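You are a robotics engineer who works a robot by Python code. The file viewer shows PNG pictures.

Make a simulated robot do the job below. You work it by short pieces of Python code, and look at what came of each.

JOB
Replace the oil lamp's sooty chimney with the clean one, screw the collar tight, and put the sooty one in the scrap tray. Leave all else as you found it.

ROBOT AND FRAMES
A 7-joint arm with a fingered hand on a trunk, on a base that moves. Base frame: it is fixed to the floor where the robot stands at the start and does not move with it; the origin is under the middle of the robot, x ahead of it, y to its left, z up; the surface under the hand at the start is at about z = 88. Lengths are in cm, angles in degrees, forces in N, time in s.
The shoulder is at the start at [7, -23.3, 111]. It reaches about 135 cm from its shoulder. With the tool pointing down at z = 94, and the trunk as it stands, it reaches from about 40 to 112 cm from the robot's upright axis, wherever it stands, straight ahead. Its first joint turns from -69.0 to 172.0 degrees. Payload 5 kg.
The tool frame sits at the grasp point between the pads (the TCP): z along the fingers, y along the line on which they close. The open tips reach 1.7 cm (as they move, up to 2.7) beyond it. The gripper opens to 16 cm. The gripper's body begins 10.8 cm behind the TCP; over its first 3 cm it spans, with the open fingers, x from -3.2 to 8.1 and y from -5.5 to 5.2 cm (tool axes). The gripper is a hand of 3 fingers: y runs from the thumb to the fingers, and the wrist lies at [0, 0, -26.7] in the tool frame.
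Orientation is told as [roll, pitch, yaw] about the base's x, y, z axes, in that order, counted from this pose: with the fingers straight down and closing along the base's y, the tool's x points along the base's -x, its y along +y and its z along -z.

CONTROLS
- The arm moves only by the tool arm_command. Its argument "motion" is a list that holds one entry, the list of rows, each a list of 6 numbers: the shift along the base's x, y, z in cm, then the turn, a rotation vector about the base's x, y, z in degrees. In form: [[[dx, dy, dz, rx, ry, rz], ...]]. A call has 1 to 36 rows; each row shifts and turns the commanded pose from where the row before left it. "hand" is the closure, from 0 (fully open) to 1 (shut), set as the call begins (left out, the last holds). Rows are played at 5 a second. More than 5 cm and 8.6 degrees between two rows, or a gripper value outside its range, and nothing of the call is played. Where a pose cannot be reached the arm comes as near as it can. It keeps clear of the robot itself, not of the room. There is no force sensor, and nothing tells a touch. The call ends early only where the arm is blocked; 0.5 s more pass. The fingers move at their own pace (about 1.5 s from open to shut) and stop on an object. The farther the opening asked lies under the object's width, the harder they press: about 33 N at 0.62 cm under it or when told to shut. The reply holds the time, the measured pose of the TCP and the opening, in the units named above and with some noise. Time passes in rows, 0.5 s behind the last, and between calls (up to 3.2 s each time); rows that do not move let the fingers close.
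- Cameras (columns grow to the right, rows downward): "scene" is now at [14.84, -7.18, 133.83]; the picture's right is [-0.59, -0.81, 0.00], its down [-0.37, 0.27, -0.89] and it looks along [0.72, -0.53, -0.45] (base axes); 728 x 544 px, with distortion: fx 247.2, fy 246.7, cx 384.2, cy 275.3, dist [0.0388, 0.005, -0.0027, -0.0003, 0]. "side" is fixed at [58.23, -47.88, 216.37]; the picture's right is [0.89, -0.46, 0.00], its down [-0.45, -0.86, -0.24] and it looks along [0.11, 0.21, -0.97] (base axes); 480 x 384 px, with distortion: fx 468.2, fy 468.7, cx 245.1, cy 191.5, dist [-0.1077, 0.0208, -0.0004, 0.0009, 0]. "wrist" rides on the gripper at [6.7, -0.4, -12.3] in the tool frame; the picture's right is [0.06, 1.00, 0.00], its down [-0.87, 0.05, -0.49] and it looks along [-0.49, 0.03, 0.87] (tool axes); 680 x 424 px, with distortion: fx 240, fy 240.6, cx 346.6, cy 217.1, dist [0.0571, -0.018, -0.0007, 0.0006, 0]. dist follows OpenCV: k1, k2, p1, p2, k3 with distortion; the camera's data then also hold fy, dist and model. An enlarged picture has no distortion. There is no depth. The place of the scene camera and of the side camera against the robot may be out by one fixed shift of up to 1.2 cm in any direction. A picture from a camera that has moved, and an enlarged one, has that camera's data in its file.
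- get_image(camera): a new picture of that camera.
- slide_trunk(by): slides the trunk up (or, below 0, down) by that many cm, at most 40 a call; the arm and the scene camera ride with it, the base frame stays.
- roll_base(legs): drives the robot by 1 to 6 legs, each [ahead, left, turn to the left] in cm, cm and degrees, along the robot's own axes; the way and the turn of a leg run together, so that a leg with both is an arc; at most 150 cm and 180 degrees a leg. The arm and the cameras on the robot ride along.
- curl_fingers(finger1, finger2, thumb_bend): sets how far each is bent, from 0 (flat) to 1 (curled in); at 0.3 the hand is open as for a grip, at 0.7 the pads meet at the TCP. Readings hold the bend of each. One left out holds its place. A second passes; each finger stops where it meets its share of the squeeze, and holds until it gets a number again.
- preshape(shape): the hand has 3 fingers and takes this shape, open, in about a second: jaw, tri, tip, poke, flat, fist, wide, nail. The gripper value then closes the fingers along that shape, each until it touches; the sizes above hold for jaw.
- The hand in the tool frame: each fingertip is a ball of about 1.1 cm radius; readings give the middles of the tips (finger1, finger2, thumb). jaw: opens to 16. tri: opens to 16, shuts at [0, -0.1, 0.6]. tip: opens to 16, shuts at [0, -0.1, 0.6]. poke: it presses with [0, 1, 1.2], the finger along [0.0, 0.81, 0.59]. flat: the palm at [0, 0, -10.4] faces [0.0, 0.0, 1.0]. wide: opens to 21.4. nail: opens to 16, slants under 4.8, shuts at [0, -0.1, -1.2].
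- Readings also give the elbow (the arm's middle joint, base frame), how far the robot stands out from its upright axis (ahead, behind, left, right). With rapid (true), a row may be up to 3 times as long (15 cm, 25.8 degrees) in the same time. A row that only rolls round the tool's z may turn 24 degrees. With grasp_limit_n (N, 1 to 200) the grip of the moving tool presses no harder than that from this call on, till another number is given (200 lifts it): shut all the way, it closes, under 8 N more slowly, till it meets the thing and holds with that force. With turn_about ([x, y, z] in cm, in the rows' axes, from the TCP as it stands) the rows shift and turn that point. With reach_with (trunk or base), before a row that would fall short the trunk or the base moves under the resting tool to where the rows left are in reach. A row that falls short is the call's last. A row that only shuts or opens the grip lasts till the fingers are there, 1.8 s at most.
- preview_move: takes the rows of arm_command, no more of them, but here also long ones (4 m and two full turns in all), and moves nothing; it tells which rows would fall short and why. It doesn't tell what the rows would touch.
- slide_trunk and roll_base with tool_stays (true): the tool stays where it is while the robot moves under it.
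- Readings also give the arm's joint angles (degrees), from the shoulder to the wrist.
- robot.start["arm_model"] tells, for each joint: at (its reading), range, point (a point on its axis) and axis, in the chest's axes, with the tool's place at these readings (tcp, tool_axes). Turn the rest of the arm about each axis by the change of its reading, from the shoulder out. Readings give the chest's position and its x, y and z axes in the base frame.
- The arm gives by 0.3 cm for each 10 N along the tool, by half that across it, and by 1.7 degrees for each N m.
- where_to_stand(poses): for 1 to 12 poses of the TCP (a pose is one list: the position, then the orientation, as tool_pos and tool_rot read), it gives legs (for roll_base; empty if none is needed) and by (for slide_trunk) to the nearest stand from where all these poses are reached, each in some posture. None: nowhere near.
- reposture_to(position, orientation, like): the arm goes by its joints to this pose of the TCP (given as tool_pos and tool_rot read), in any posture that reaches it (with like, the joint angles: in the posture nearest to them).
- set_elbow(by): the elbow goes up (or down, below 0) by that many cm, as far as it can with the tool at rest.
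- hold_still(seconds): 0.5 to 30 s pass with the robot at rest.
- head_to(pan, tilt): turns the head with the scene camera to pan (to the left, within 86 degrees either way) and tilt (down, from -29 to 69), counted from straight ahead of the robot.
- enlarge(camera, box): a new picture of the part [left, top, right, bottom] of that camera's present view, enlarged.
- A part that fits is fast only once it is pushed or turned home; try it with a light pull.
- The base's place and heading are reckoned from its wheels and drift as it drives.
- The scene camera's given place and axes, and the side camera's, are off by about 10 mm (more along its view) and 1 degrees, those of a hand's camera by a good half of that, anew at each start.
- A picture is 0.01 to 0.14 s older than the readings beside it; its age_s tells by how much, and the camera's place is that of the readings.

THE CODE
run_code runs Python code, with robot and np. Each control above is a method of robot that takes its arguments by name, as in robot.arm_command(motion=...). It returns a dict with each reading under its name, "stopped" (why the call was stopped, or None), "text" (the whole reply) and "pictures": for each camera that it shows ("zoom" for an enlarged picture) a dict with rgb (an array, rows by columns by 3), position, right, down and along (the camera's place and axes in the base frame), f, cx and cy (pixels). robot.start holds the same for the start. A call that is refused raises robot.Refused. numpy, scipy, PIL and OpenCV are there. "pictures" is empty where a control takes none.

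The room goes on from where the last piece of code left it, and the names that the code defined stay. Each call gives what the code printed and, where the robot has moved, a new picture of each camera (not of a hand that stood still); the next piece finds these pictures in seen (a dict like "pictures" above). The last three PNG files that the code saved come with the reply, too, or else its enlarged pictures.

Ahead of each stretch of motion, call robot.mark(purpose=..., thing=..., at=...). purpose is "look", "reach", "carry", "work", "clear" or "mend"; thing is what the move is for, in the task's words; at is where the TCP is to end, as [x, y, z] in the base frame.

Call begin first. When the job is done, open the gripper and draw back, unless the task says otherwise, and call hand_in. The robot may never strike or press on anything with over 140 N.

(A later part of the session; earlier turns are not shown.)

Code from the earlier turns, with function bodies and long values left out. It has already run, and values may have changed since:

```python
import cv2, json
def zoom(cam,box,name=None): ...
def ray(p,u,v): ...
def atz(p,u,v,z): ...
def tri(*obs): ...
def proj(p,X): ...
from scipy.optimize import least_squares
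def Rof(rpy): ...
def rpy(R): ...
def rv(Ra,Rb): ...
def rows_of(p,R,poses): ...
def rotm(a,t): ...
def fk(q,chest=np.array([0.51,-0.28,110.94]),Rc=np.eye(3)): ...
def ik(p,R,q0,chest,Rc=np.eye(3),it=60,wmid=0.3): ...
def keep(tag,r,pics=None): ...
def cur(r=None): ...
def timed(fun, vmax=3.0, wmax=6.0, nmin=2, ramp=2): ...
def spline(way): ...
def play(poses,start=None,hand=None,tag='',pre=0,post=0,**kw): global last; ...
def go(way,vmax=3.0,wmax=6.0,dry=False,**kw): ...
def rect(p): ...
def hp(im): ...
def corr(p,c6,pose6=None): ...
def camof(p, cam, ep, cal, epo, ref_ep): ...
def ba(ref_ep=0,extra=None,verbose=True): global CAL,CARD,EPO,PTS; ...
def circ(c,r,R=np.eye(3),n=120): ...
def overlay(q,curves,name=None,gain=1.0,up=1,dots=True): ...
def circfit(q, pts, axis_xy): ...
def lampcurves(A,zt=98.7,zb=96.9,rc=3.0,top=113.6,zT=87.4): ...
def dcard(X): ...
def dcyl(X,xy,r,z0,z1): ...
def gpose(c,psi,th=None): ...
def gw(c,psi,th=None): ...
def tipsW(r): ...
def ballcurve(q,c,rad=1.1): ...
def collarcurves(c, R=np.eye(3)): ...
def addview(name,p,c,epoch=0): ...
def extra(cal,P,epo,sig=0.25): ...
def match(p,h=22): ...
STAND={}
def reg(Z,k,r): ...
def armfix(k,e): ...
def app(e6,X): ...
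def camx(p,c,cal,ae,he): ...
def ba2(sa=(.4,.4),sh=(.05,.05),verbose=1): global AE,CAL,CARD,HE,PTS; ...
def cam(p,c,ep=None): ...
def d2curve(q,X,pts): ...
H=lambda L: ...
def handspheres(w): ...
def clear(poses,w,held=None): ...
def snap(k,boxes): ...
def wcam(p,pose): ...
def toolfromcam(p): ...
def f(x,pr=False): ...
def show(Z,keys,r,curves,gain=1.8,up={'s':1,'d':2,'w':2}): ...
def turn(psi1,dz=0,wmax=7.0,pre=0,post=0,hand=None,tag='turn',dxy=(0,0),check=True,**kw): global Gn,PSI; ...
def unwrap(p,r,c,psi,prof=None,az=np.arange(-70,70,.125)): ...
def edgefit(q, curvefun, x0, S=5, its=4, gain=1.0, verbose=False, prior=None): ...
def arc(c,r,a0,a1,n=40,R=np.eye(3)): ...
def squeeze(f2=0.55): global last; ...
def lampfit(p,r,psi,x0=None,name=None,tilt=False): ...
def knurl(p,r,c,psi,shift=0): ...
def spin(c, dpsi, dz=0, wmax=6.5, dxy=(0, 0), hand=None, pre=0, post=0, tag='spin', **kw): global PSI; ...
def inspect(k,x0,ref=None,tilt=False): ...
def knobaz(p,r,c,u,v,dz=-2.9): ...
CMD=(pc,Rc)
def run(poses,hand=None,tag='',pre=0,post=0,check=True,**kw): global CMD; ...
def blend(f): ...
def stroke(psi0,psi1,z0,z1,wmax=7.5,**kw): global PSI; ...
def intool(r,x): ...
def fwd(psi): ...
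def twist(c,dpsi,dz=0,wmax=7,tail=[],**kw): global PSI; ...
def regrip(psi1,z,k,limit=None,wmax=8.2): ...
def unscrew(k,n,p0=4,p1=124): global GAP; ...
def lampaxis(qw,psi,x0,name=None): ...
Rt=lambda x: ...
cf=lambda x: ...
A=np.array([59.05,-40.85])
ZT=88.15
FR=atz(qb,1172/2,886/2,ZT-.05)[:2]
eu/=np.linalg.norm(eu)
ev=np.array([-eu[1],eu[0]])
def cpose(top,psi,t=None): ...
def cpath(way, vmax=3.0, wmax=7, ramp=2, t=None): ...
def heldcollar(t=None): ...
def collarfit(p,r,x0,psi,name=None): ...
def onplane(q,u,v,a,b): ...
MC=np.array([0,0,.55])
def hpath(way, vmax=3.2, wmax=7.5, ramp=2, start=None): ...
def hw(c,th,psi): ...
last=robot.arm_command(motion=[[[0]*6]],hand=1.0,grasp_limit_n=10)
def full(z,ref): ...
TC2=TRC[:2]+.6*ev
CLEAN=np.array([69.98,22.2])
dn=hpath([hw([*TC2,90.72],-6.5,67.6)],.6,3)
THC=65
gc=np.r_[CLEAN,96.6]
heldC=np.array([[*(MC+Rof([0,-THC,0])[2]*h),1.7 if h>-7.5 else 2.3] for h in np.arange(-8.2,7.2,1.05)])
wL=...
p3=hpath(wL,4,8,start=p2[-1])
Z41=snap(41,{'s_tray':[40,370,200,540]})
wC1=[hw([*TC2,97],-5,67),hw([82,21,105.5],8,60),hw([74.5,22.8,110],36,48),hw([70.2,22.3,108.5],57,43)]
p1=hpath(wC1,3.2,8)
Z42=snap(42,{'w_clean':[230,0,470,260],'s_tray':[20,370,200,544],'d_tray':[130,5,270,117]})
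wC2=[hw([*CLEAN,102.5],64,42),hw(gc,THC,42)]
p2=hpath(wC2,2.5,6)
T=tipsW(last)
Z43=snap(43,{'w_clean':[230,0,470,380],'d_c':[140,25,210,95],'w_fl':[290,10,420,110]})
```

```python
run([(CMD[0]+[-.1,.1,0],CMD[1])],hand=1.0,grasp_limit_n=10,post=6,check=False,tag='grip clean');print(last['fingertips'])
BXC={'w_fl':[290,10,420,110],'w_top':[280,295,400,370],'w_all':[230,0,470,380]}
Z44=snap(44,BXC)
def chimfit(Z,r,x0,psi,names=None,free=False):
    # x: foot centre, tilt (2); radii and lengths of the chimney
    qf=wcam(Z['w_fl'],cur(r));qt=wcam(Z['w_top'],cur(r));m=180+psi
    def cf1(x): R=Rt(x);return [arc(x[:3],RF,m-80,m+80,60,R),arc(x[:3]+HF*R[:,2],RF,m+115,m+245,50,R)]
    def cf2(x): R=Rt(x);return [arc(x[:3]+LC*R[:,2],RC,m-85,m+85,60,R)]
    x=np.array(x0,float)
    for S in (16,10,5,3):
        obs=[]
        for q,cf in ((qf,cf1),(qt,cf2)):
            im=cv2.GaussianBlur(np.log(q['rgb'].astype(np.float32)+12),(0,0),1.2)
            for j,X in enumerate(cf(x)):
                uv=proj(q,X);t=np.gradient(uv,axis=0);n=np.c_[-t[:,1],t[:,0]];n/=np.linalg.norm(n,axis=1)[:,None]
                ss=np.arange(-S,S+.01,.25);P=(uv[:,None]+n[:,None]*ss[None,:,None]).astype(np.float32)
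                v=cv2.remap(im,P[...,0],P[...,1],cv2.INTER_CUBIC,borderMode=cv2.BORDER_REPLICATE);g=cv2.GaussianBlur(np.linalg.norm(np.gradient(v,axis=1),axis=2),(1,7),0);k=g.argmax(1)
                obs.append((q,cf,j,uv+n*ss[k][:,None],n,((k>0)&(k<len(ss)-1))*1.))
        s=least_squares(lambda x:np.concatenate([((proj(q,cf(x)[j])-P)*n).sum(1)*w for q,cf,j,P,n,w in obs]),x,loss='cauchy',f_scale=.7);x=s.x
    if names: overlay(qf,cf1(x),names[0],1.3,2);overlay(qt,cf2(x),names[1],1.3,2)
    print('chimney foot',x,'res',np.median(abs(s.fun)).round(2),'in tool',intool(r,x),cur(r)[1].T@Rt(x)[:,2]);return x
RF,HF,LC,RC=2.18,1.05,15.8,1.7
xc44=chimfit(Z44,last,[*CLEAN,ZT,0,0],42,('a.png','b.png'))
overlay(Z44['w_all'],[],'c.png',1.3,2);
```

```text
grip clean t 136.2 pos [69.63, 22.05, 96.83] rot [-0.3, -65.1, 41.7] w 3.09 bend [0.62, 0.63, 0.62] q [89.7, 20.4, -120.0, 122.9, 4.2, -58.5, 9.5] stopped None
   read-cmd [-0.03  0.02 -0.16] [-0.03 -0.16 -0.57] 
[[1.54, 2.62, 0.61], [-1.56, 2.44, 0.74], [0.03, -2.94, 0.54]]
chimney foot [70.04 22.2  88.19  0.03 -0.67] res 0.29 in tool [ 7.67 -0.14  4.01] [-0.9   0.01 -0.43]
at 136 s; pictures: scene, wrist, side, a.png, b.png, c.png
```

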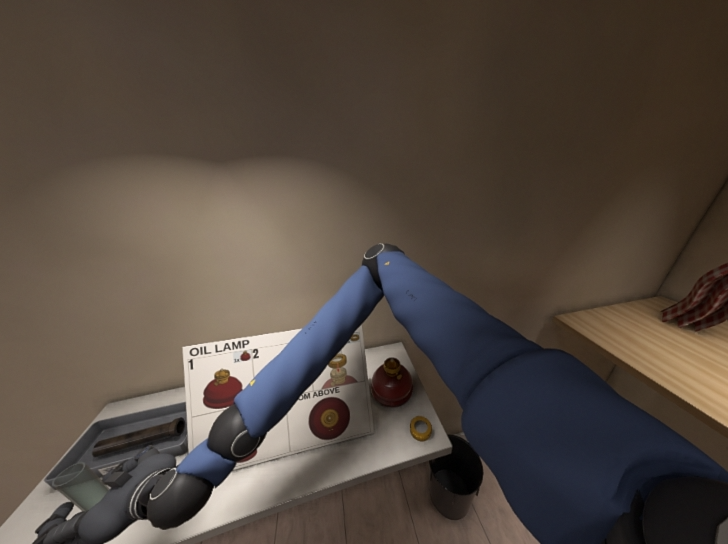

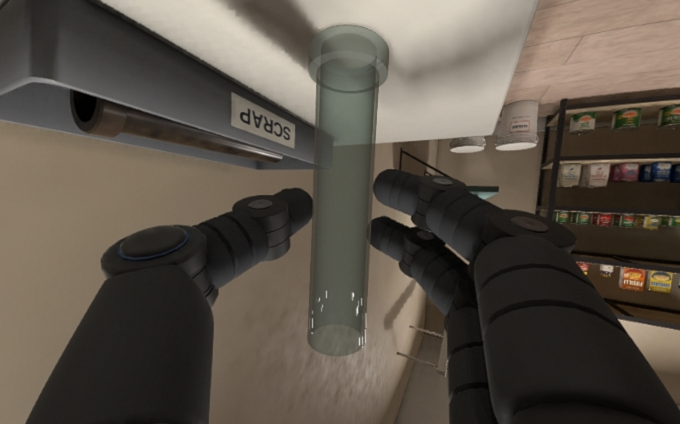

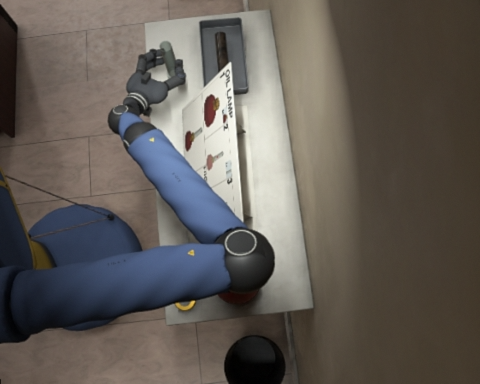

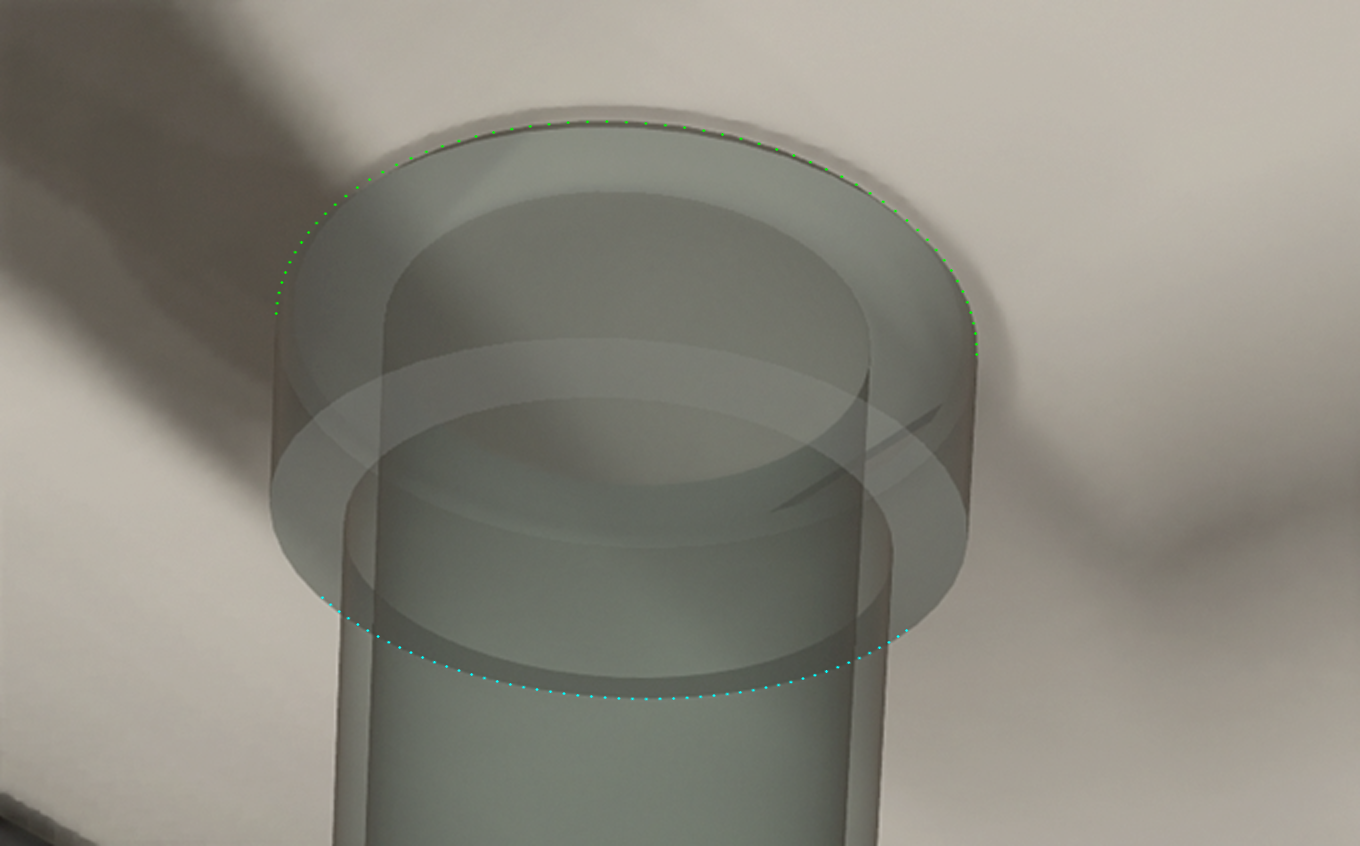

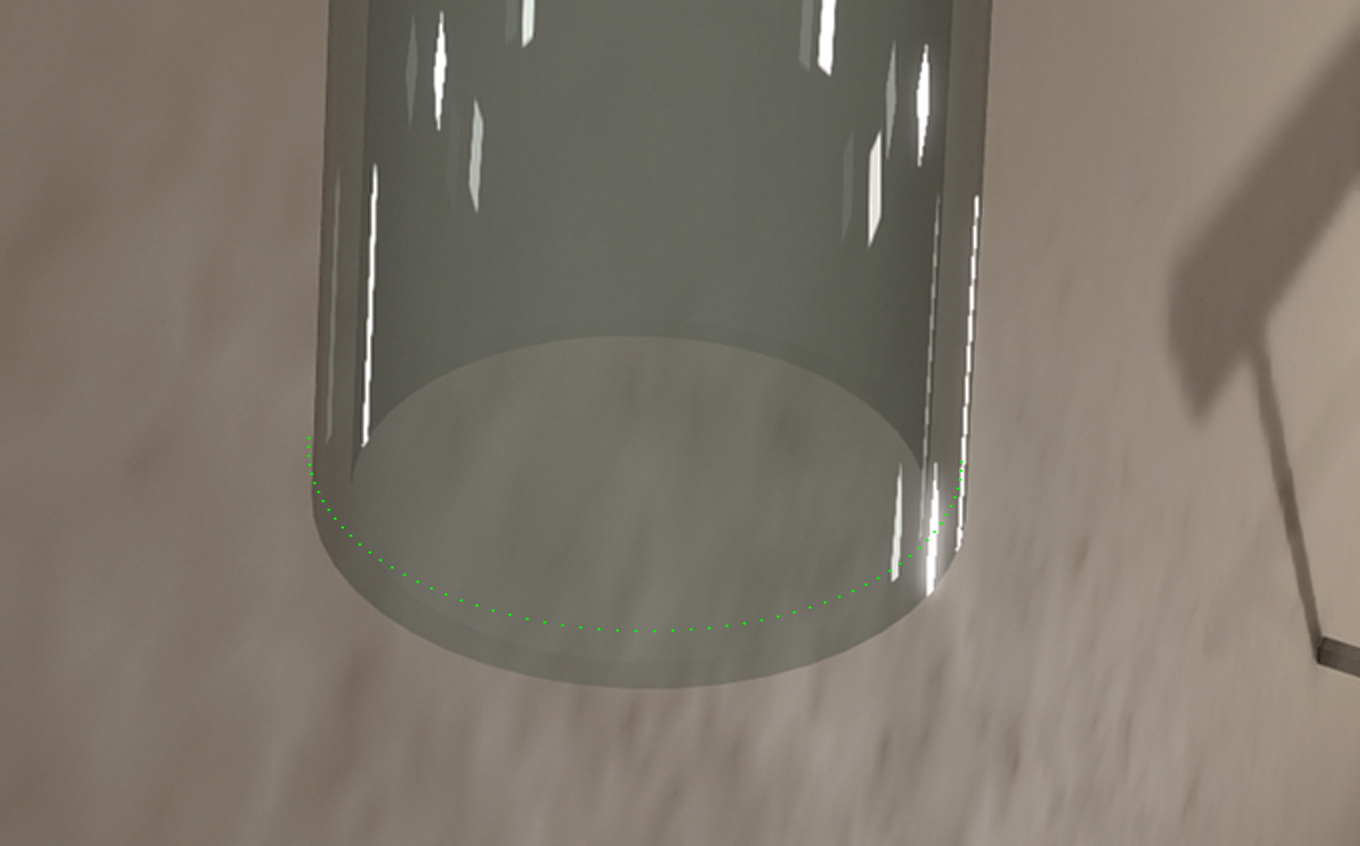

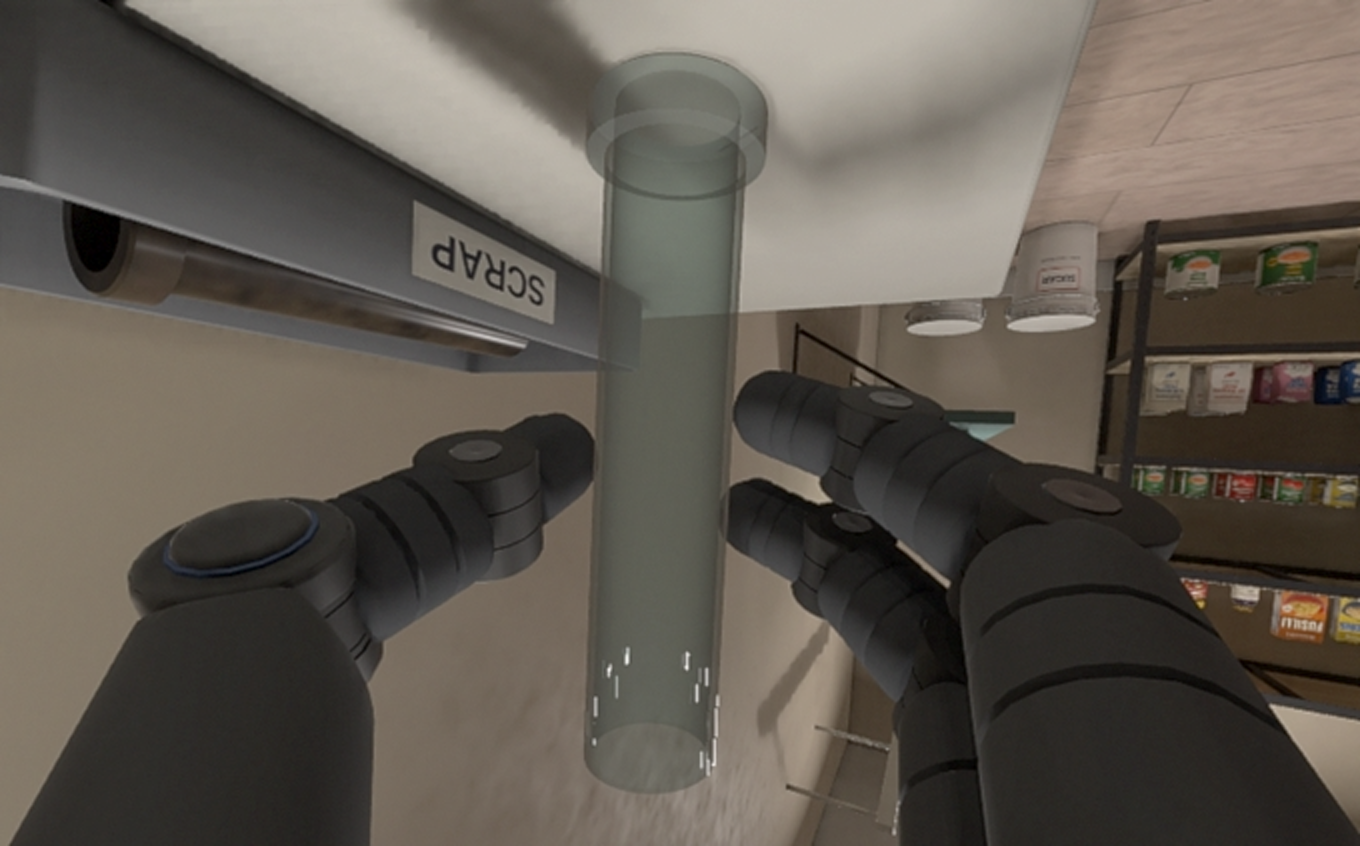

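```python
last=robot.hold_still(seconds=0.5);keep('wait',last);print(last['time'],last['grip_width'],last['fingertips'],last['bend'],last['tool_pos'])
Z44=snap(44,BXC);LC=15.95
xc44=chimfit(Z44,last,[70.04,22.2,88.19,0,0],42,('a.png','b.png'))
overlay(Z44['w_all'],[],'c.png',1.3,2);
```

```text
136.7 3.08 [[1.5, 2.43, 0.52], [-1.42, 2.42, 0.57], [0.05, -2.78, 0.43]] [0.63, 0.64, 0.62] [69.63, 22.05, 96.81]
chimney foot [70.01 22.26 88.18  0.7  -0.9 ] res 0.36 in tool [ 7.65 -0.07  4.02] [-0.9  -0.   -0.44]
at 137 s; pictures: scene, wrist, side, a.png, b.png, c.png
```

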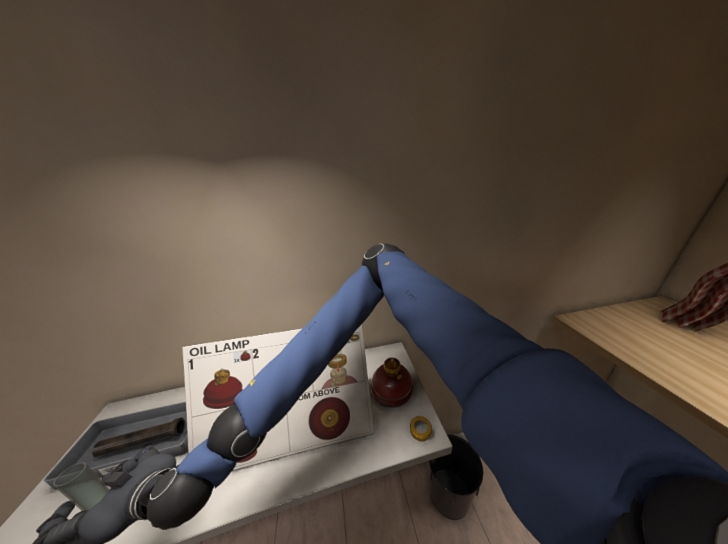

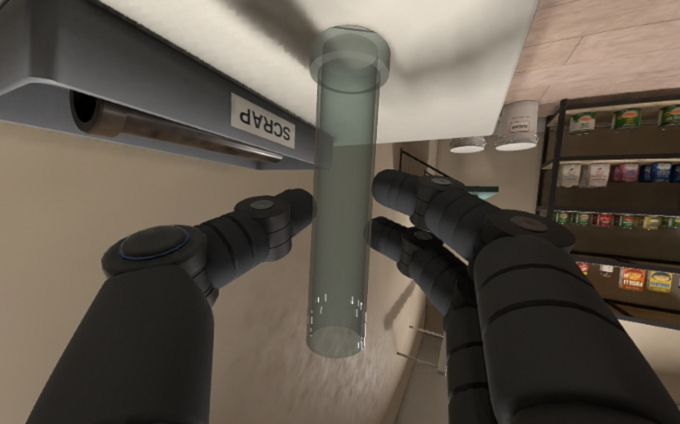

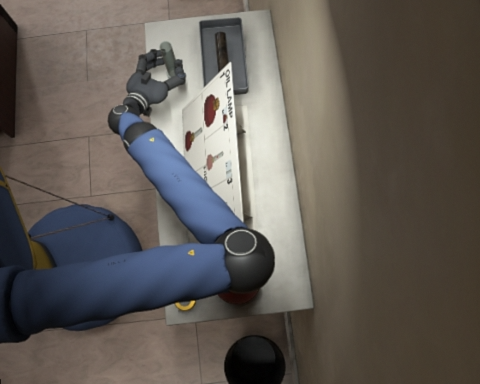

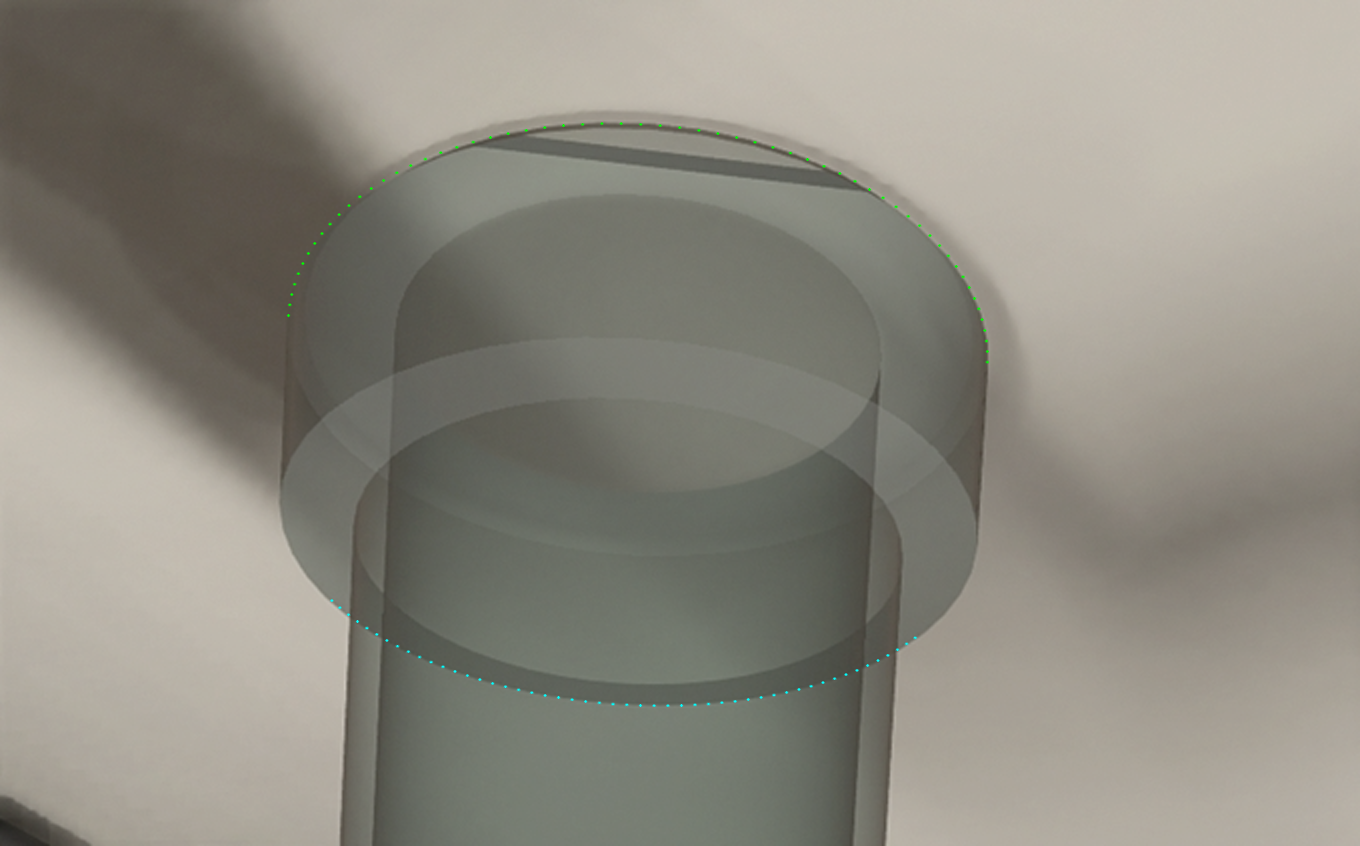

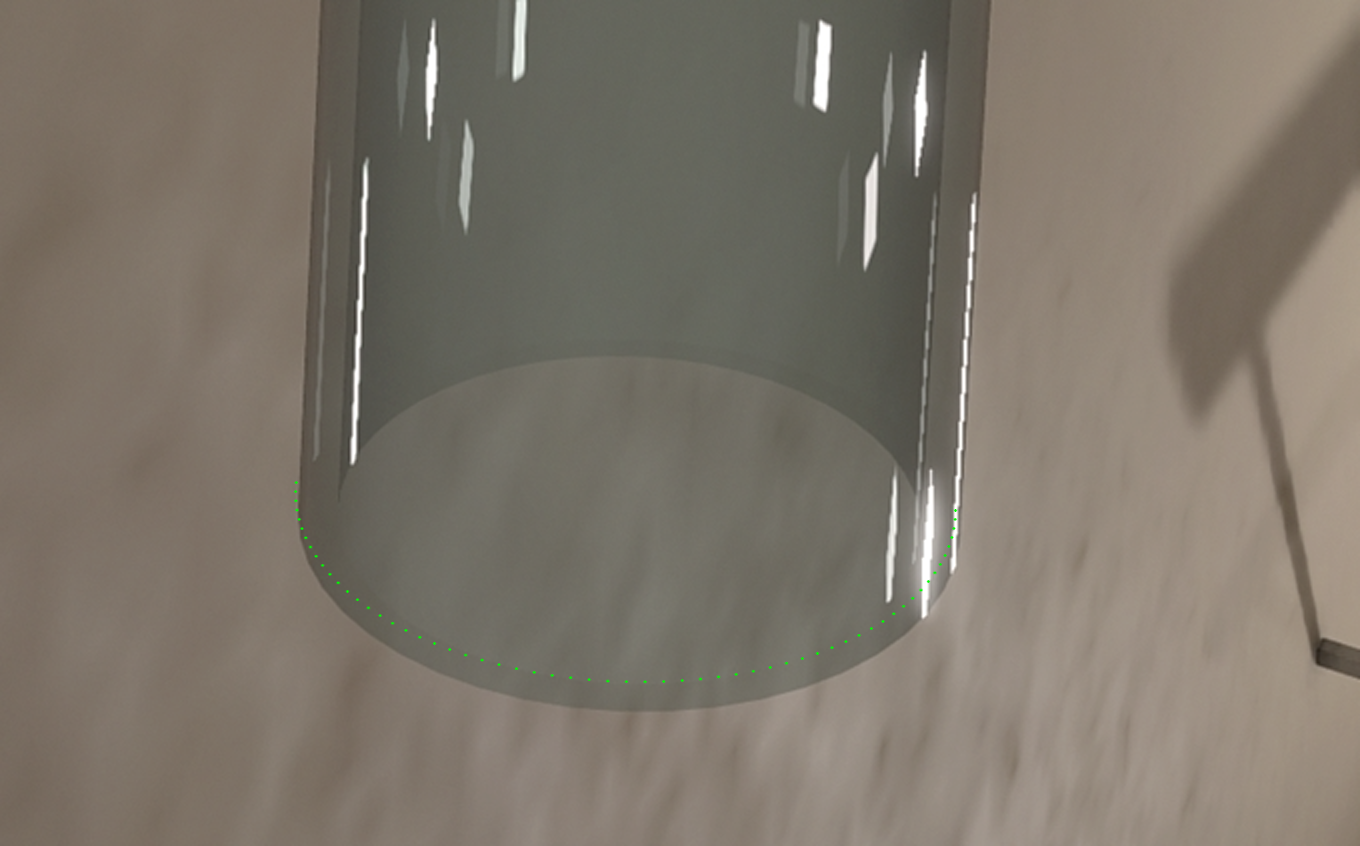

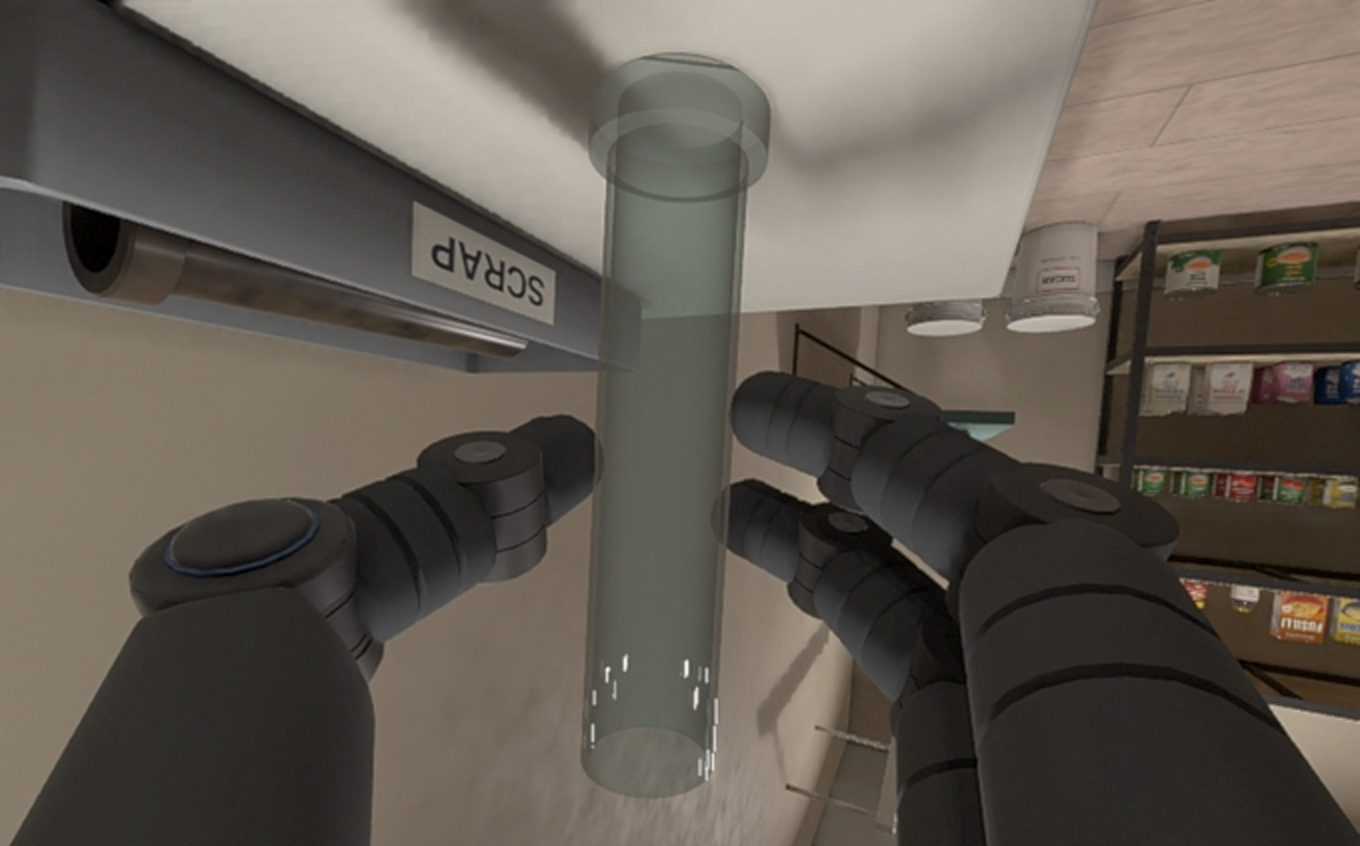

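```python
BIAS=np.array([0.0,0.02,-0.15])
uv=lambda u,v,z:np.r_[FR+u*eu+v*ev,z]
wL=[hw(gc+[0,0,4.5],THC,43),hw(uv(8.5,64,109.5),THC,58),hw(uv(10,42,114),THC,80),hw(uv(9.5,22,114.5),THC,80),hw(uv(13,12,114),THC,74),hw([*A,112],THC,69)]
p3=hpath(wL,4,8,ramp=3);cl=clear(p3[4:],3,heldC);print(len(p3),cl)
assert cl['card'][0]>2.5
robot.mark(purpose='carry',thing='clean chimney',at=list(map(float,hw([*A,106.8],THC,69)[0])))
run(p3,tag='to lamp');print(last['fingertips'])
Z45=snap(45,{**BXC,'d_c':[214,256,258,291],'s_c':[355,295,435,395],'s_seat':[370,340,415,385]})
LC=16.1
xc45=chimfit(Z45,last,[*(cur()[0]+cur()[1]@intool(STAND[44]['r'],xc44)),0,0],69,('a.png','c.png'))
overlay(Z45['d_c'],[],'b.png',1.3,2);overlay(Z45['s_c'],[],'c.png',1.6,2);
```

```text
23 {'card': (3.5, 13), 'wall': (14.0, 18), 'chim': (-4.0, 18), 'collar': (2.0, 18), 'body': (6.2, 18), 'knob': (4.7, 17), 'clean': (1.6, 0), 'table': (9.5, 0)}
to lamp t 142.5 pos [58.65, -41.43, 112.01] rot [-0.4, -65.5, 69.1] w 2.94 bend [0.63, 0.64, 0.63] q [119.0, 100.0, -119.1, 121.2, -38.7, 38.2, -28.5] stopped None
   read-cmd [-0.22 -0.09 -0.37] [ 0.41 -0.34 -0.26] 
[[1.5, 2.4, 0.47], [-1.56, 2.31, 0.59], [0.05, -2.71, 0.5]]
chimney foot [ 59.17 -40.77 103.33   2.44  -1.01] res 0.96 in tool [ 7.57 -0.22  4.33] [-0.89 -0.   -0.46]
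at 142 s; pictures: scene, wrist, side, a.png, b.png, c.png
```

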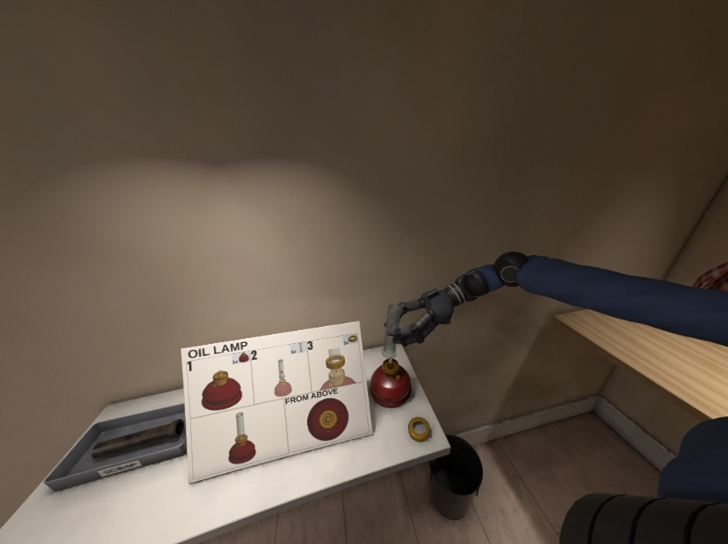

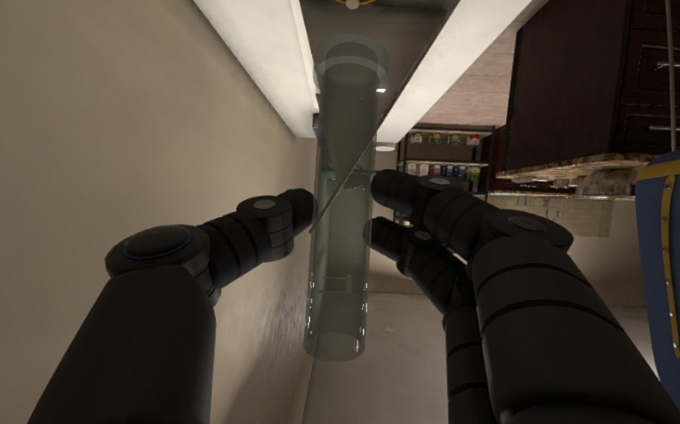

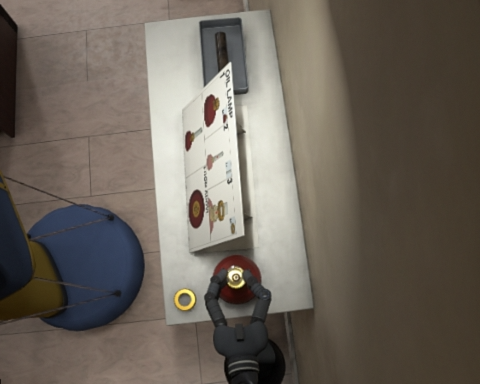

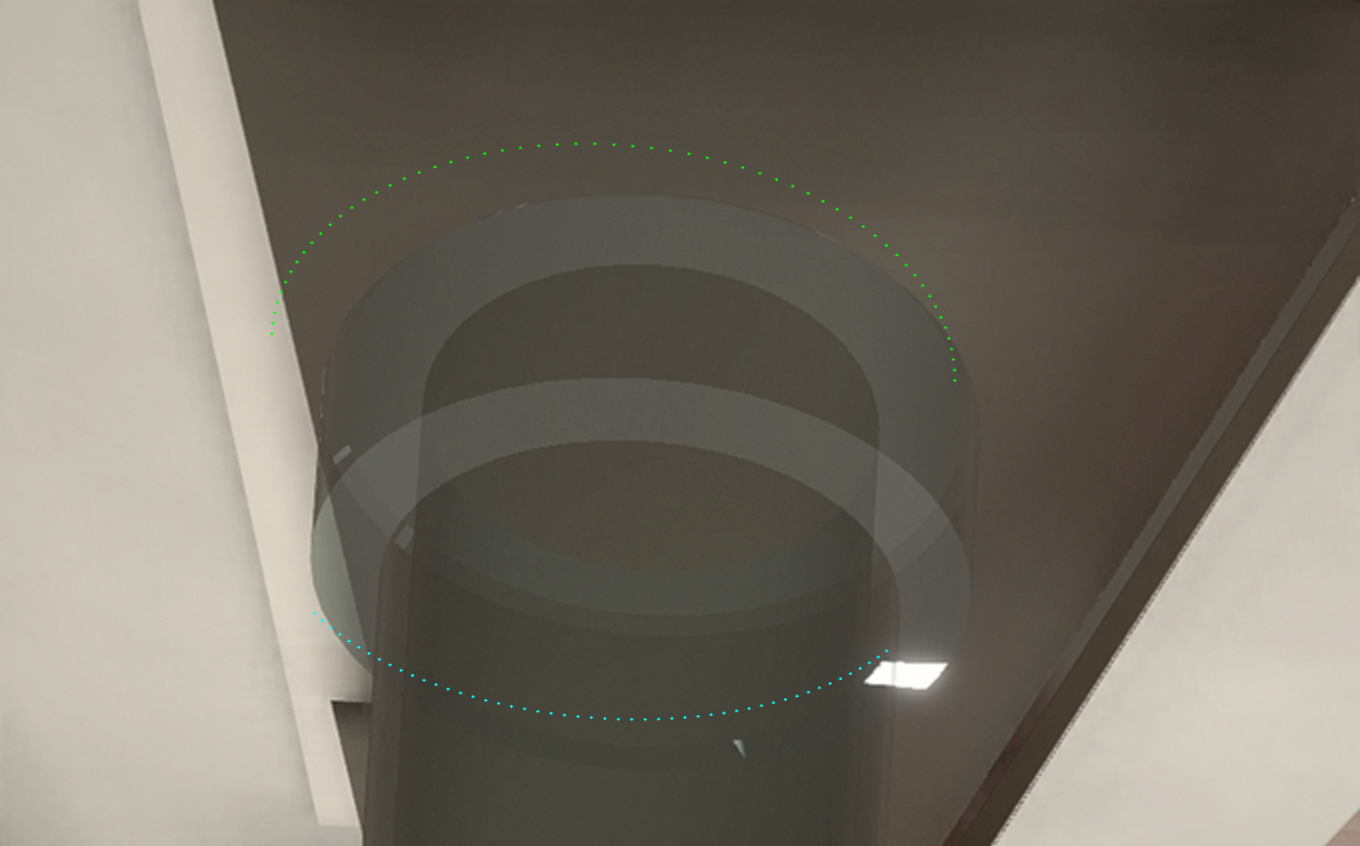

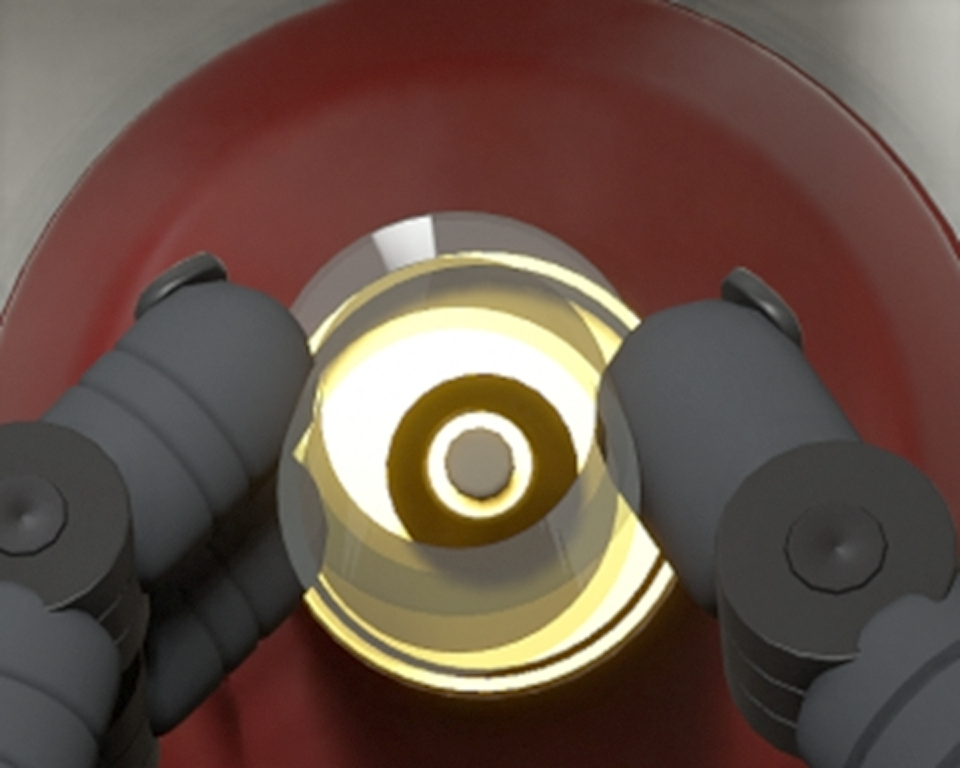

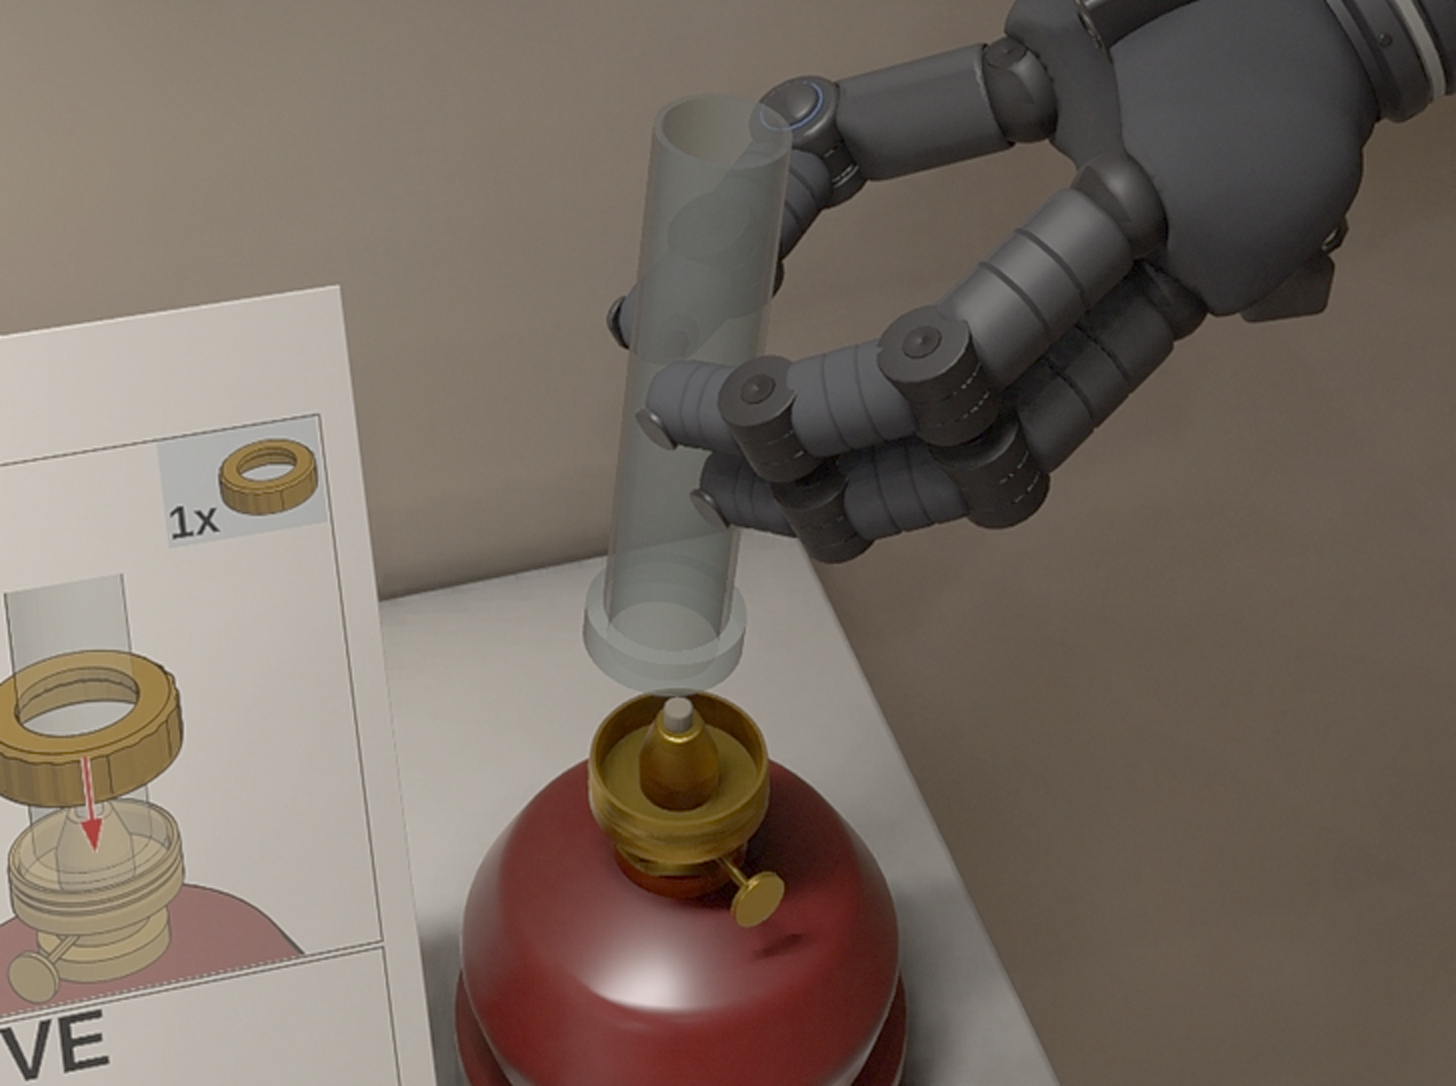

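```python
import inspect as _insp
Z46=snap(46,{'w_fl':[290,0,420,110],'w_top':[280,290,400,375],'w_all':[230,0,470,380],'d_c':[214,258,266,300],'s_c':[366,290,466,380]})
for k,n in (('w_fl','a'),('w_top','b'),('w_all','c')):
    overlay(Z46[k],[],n+'.png',1.3,2)
print(last['tool_pos'],last['tool_rot'],last['fingertips'],last['grip_width'])
```

```text
[58.65, -41.43, 112.01] [-0.4, -65.5, 69.1] [[1.5, 2.4, 0.47], [-1.56, 2.31, 0.59], [0.05, -2.71, 0.5]] 2.94
at 142 s; pictures: a.png, b.png, c.png
```

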